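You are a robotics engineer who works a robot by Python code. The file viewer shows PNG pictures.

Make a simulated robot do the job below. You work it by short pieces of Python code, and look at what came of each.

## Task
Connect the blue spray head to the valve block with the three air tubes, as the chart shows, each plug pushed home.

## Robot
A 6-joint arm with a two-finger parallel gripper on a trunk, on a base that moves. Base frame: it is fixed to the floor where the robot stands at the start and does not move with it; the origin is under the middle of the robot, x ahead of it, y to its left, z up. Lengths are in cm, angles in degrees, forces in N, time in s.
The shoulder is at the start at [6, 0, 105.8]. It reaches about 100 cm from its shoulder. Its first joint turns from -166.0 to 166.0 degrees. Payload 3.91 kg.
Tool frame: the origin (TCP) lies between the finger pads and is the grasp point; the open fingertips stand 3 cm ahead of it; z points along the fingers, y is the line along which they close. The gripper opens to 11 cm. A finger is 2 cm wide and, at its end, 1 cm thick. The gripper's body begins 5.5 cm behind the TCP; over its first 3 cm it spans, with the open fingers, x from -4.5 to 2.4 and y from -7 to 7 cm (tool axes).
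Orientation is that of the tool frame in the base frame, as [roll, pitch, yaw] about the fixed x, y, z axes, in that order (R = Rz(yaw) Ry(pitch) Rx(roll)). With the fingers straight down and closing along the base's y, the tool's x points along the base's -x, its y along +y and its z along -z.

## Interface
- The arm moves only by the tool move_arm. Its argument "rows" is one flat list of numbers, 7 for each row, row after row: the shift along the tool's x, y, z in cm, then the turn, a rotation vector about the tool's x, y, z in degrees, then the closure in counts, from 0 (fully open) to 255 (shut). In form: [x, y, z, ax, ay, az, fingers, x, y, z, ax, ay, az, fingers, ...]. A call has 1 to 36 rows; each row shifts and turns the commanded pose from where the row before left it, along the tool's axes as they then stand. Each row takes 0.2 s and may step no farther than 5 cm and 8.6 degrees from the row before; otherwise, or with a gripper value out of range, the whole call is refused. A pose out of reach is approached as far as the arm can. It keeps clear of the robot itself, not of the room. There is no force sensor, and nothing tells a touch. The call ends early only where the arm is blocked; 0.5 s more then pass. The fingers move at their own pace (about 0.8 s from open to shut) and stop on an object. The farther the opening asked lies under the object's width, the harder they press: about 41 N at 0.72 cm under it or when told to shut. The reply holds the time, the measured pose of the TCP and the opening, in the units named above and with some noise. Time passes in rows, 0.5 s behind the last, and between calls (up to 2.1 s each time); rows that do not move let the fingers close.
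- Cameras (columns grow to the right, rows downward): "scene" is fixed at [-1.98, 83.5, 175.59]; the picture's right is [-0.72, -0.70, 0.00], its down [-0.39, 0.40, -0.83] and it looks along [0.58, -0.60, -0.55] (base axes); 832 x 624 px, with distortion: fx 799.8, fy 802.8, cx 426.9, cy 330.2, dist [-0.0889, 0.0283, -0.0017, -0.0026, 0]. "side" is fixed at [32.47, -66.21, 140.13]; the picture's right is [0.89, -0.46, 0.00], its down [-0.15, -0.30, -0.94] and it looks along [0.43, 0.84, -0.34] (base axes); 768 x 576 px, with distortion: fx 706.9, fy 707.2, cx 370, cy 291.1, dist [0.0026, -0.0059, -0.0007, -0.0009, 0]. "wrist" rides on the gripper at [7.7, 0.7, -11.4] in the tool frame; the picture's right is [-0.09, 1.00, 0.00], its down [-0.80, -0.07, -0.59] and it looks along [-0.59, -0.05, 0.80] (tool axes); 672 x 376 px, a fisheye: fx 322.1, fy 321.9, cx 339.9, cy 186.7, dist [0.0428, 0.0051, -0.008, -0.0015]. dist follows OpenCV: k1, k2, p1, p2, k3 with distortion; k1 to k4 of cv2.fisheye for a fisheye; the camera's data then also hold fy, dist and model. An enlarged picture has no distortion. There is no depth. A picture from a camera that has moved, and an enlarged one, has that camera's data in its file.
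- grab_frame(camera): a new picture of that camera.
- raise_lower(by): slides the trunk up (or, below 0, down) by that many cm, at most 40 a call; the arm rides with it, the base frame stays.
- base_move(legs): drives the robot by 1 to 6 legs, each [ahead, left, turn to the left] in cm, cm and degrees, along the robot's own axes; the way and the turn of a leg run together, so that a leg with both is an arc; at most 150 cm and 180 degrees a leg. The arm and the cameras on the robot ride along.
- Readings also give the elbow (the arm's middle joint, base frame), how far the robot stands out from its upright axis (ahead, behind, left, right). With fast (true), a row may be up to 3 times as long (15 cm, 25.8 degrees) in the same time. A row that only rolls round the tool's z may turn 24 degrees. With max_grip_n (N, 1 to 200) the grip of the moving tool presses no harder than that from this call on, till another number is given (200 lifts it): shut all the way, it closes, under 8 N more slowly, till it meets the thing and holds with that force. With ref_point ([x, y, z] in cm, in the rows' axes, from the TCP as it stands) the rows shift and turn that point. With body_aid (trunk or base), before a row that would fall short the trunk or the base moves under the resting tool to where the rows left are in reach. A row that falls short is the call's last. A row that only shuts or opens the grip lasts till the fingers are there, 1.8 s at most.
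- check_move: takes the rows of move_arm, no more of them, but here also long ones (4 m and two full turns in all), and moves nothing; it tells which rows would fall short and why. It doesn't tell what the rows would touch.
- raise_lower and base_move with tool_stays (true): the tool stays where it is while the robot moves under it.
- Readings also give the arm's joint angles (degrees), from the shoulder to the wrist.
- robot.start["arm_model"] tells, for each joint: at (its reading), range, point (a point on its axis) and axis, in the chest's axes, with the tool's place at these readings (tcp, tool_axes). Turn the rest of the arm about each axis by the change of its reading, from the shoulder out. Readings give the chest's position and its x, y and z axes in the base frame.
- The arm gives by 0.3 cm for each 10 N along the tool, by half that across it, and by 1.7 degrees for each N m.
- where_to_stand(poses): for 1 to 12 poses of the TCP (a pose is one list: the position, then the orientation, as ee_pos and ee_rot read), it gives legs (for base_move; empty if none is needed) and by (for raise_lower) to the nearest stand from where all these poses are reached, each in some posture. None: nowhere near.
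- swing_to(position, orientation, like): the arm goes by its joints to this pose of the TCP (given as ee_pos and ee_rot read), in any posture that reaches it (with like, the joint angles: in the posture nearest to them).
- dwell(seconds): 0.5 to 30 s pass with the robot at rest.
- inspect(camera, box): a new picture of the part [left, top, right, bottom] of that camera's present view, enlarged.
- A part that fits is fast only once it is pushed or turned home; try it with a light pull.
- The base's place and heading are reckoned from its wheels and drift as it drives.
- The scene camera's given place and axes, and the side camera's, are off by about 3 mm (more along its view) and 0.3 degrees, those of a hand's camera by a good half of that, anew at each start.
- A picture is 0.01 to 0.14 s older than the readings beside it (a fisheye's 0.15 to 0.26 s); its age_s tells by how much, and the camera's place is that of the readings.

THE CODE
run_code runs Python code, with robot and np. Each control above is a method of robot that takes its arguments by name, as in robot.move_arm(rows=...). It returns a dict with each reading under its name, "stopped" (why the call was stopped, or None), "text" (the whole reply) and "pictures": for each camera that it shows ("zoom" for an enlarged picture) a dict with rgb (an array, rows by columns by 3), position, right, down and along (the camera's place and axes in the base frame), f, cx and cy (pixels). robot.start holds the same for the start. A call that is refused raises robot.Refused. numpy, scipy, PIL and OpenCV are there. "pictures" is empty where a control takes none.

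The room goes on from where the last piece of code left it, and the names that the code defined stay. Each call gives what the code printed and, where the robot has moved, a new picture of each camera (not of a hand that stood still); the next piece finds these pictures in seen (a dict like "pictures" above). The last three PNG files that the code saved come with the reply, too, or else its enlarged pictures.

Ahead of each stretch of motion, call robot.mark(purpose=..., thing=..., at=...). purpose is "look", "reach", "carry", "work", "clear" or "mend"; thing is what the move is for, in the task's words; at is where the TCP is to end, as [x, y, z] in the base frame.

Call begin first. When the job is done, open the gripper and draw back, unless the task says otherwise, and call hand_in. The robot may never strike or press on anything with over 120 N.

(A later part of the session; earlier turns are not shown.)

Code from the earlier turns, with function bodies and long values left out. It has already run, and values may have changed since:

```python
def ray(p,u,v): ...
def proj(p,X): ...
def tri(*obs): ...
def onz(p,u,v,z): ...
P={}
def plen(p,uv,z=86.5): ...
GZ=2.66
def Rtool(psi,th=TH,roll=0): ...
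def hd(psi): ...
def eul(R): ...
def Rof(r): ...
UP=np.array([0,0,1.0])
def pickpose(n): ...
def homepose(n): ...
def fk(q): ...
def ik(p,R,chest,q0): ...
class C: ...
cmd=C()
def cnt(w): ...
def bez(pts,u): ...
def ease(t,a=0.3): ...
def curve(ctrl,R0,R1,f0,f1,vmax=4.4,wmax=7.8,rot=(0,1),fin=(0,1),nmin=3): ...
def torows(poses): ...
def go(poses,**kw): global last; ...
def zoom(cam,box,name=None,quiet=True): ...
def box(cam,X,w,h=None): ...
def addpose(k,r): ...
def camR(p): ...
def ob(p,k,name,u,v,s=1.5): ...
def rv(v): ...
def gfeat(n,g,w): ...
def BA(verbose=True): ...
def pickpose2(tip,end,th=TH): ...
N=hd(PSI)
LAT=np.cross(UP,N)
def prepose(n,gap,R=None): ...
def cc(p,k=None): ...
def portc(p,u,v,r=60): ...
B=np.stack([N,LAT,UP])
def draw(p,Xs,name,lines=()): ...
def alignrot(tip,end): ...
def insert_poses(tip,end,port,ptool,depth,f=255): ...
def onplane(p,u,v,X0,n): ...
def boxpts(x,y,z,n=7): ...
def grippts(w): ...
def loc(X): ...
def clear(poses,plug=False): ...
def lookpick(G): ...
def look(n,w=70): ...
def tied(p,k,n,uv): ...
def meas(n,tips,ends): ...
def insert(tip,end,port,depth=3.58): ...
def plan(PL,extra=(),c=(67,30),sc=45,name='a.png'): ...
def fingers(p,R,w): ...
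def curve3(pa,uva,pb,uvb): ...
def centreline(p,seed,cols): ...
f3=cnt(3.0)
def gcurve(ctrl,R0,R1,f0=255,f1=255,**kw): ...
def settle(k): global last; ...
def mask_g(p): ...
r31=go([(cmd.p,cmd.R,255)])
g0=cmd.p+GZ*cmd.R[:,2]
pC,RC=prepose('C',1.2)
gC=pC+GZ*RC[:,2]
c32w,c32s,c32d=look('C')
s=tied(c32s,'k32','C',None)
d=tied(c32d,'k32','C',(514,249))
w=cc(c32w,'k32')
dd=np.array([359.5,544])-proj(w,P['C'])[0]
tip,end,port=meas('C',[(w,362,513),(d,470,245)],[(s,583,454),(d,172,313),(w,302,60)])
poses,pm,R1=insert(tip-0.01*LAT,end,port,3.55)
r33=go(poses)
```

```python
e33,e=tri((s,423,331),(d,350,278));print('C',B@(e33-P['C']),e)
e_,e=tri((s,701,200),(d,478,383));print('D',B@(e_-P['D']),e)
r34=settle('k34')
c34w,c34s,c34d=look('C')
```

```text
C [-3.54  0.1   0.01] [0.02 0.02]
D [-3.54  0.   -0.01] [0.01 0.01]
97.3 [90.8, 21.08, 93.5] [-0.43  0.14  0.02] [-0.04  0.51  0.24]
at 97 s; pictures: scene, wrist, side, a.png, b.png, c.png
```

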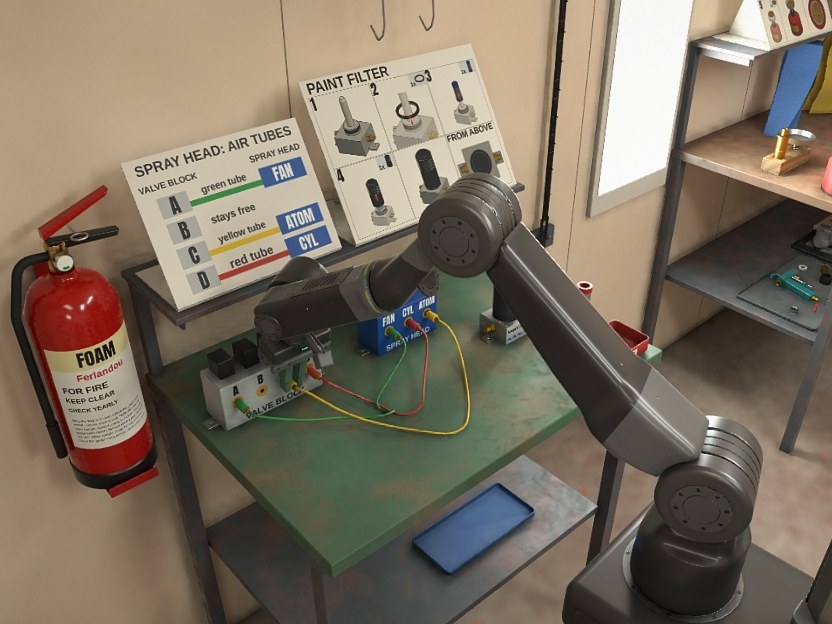

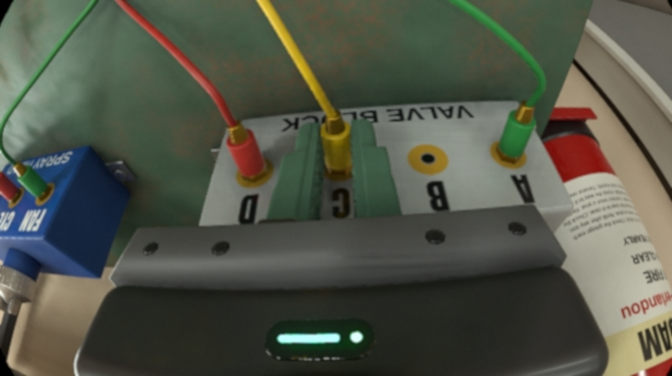

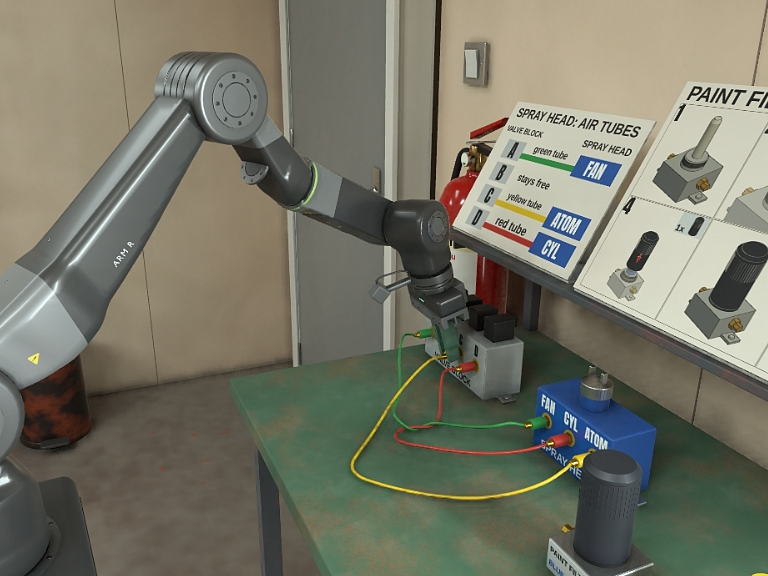

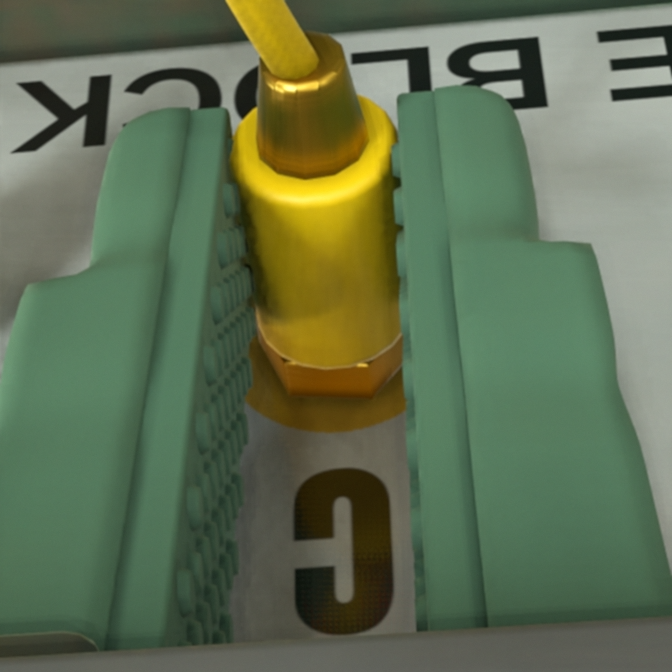

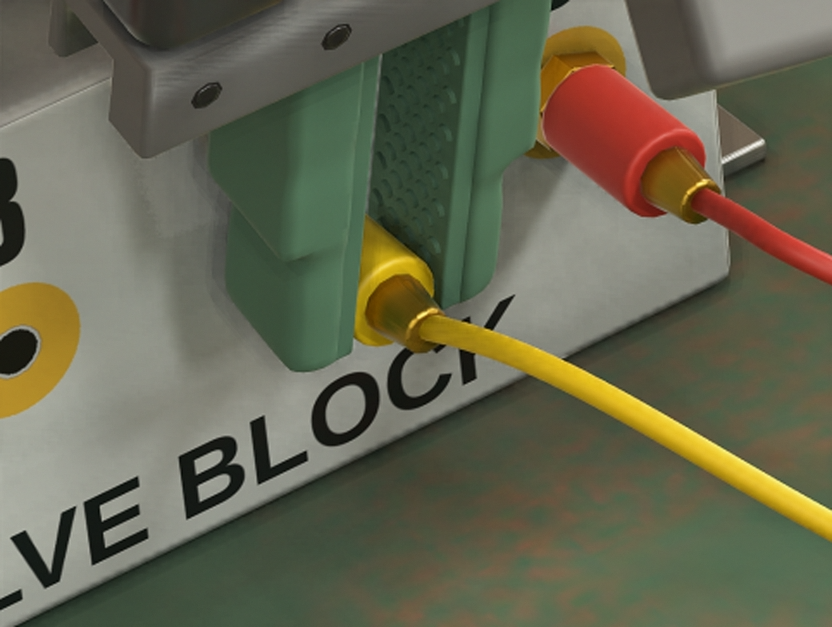

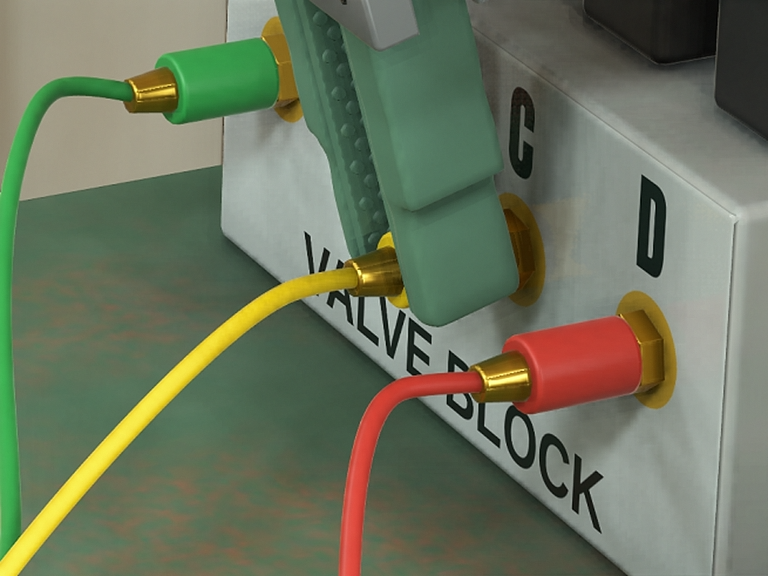

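```python
robot.mark(purpose='work',thing='yellow plug in port C, light pull',at=[float(x) for x in pm+2.83*N])
r35=go([(pm+3.2*N,R1,255),(pm+2.83*N,R1,255)])
u4=zoom('side',box('side',P['C']-2.5*N,91),'a.png')
```

```text
n 2 t 98.0 stopped None pos [90.77, 21.07, 93.45] err [ 0.26  0.08 -0.03] rot err [-0.   -0.19  0.37] open 1.33 q [-18.8, 56.8, 0.0, 60.7, -8.9, 47.5, 28.8]
at 98 s; pictures: scene, wrist, side, a.png
```

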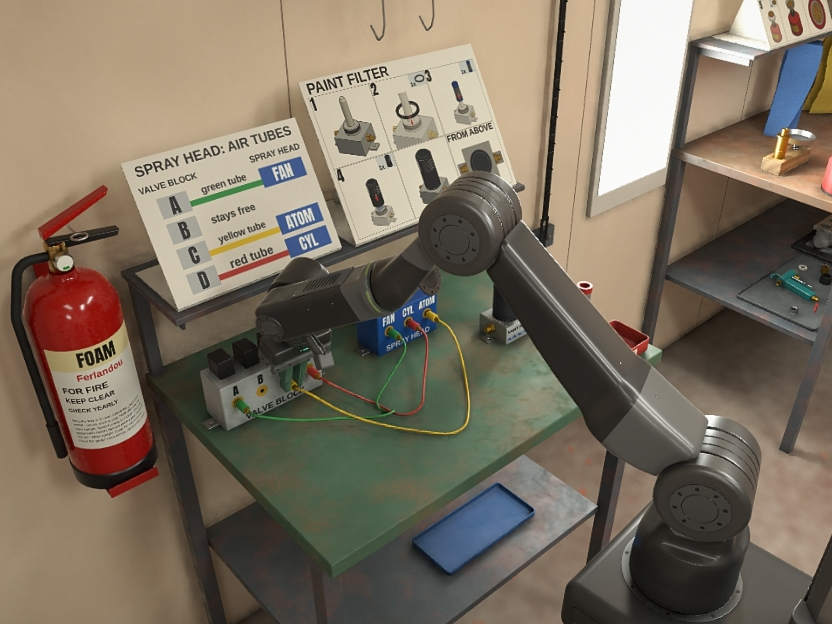

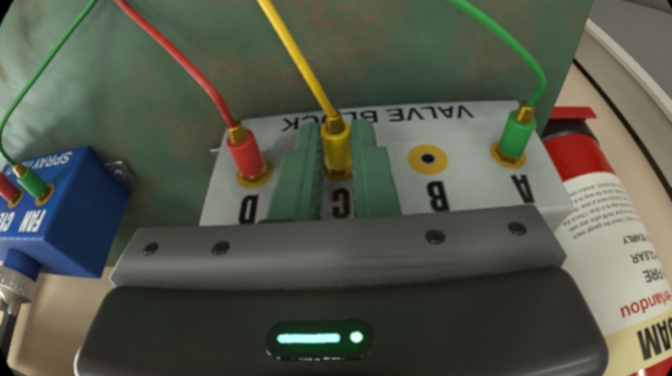

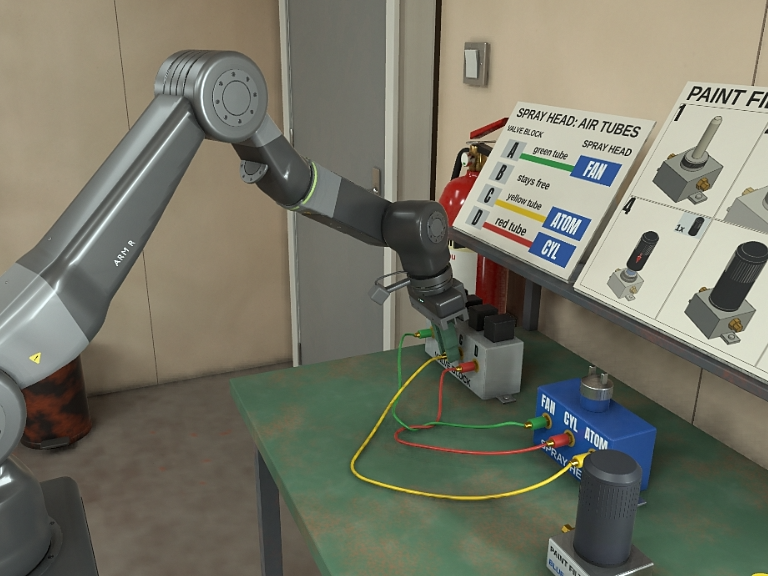

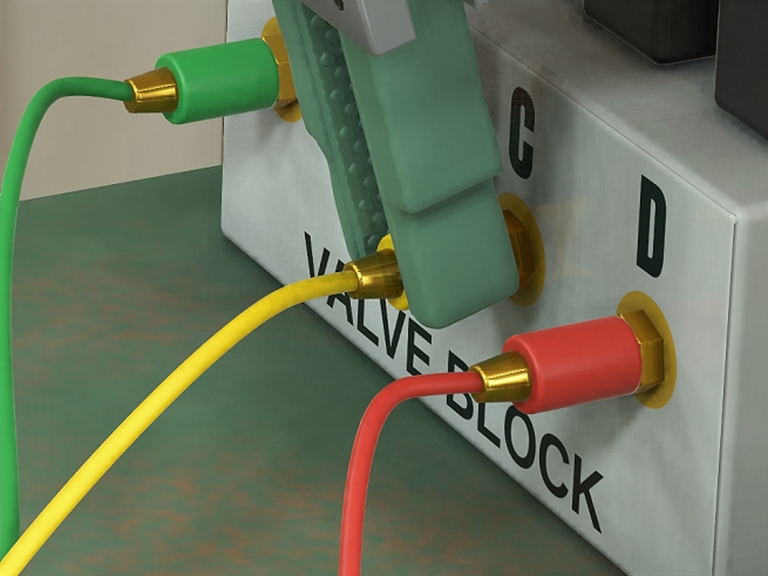

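```python
g0=cmd.p+GZ*cmd.R[:,2];gE=np.array([70,14,108.0])
poses=[(cmd.p,cmd.R,f3)]+gcurve([g0,g0-11*cmd.R[:,2],gE],cmd.R,cmd.R,f3,0,vmax=3.8,fin=(.42,.9))
print(clear(poses))
robot.mark(purpose='clear',thing='yellow plug in port C',at=[float(x) for x in poses[-1][0]])
r36=go(poses)
f1=zoom('side',[385,290,525,395],'a.png');f2=zoom('side',[500,385,620,485],'b.png');f3_=zoom('wrist',[150,20,560,230],'c.png')
```

```text
{'vb': 1.01, 'sol': 2.21, 'sh': 15.31, 'noz': 20.07, 'shelf': 4.56, 'filter': 30.02, 'fbase': 31.26, 'table': 4.27}
n 12 t 101.1 stopped None pos [69.36, 13.82, 110.65] err [ 0.1  -0.25  0.1 ] rot err [ 0.16 -0.51  0.42] open 10.94 q [-18.9, 18.8, 0.0, 94.3, -8.3, 51.6, 28.0]
at 101 s; pictures: scene, wrist, side, a.png, b.png, c.png
```

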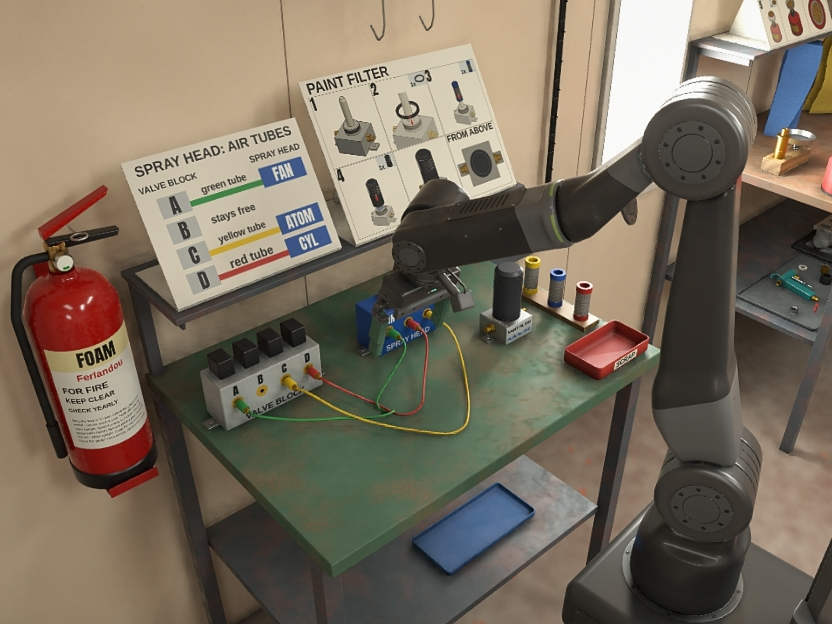

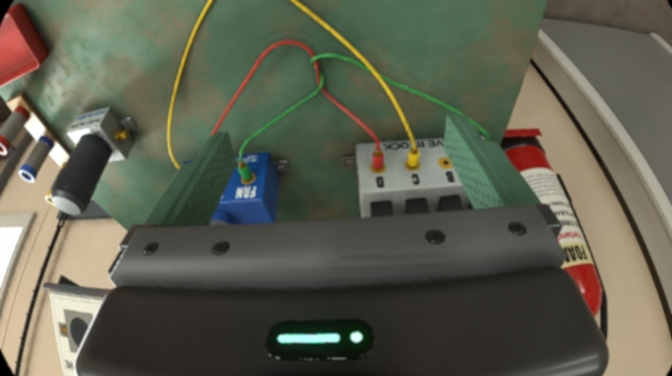

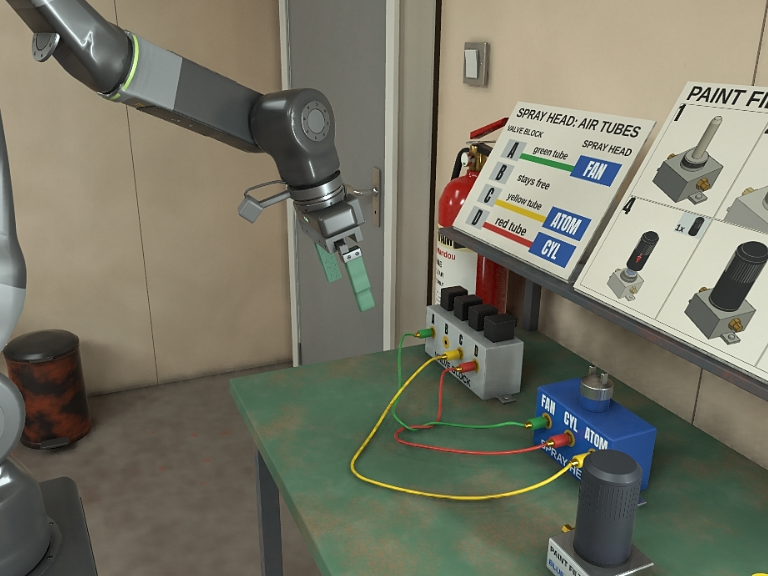

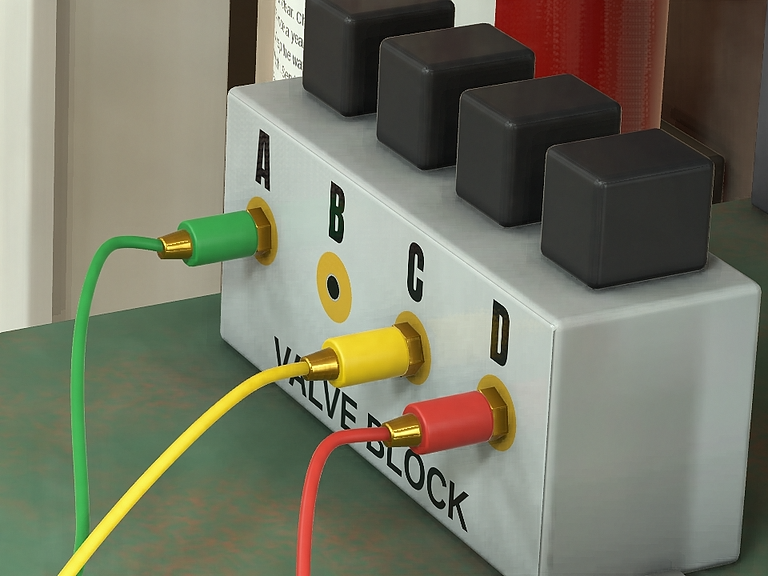

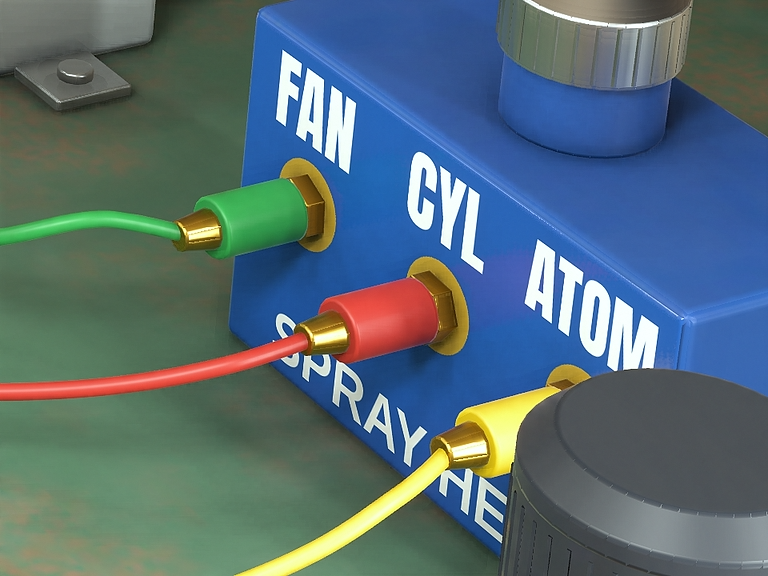

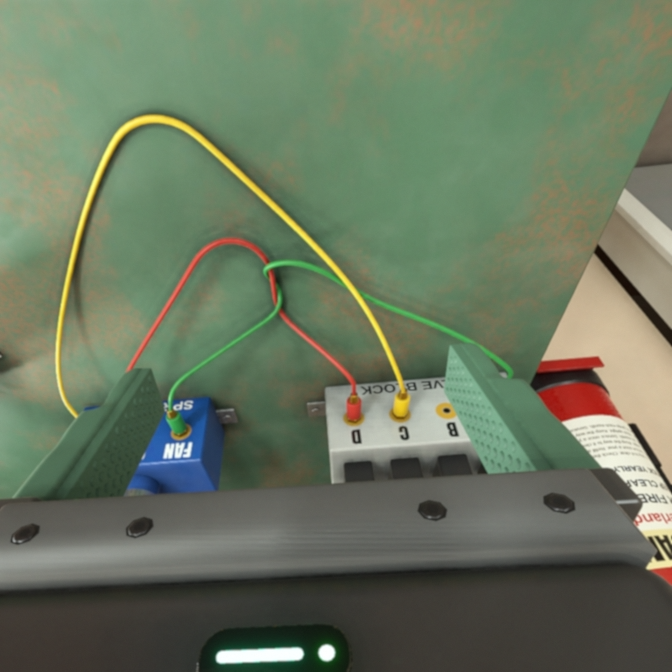

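```python
for n,p_,uv in (('A',f1,(161,246)),('C',f1,(305,368)),('D',f1,(387,433)),('FAN',f2,(181,234)),('CYL',f2,(303,338)),('ATOM',f2,(442,450))):
    print(n,B@(onplane(cc(p_),*uv,P[n],LAT)-P[n]))
f4=zoom('scene',[375,295,455,355],'a.png')
```

```text
A [-3.56 -0.    0.06]
C [-3.59  0.   -0.02]
D [-3.56 -0.    0.03]
FAN [-3.49  0.    0.03]
CYL [-3.58  0.    0.03]
ATOM [-3.55 -0.    0.07]
at 101 s; pictures: a.png
```

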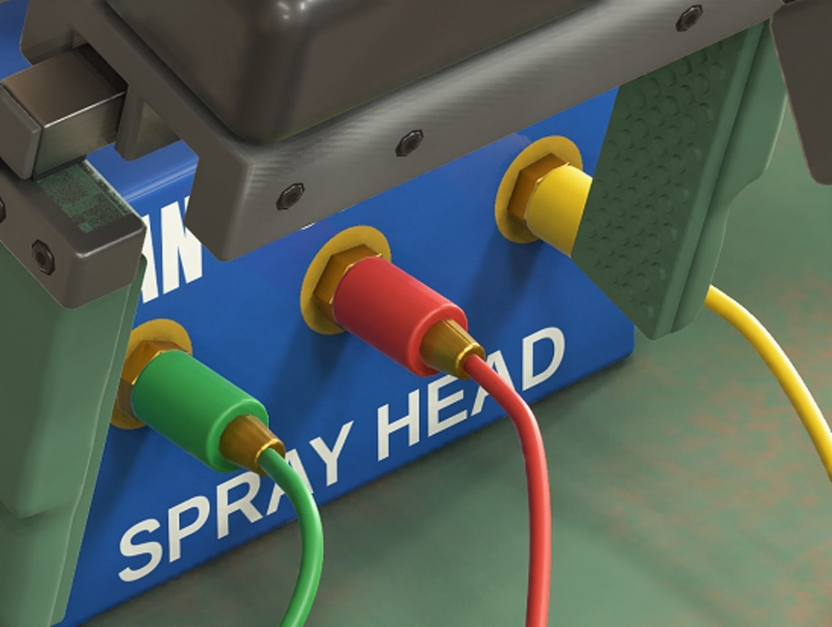

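Request:
hand_in()

```text
Handed in.
```

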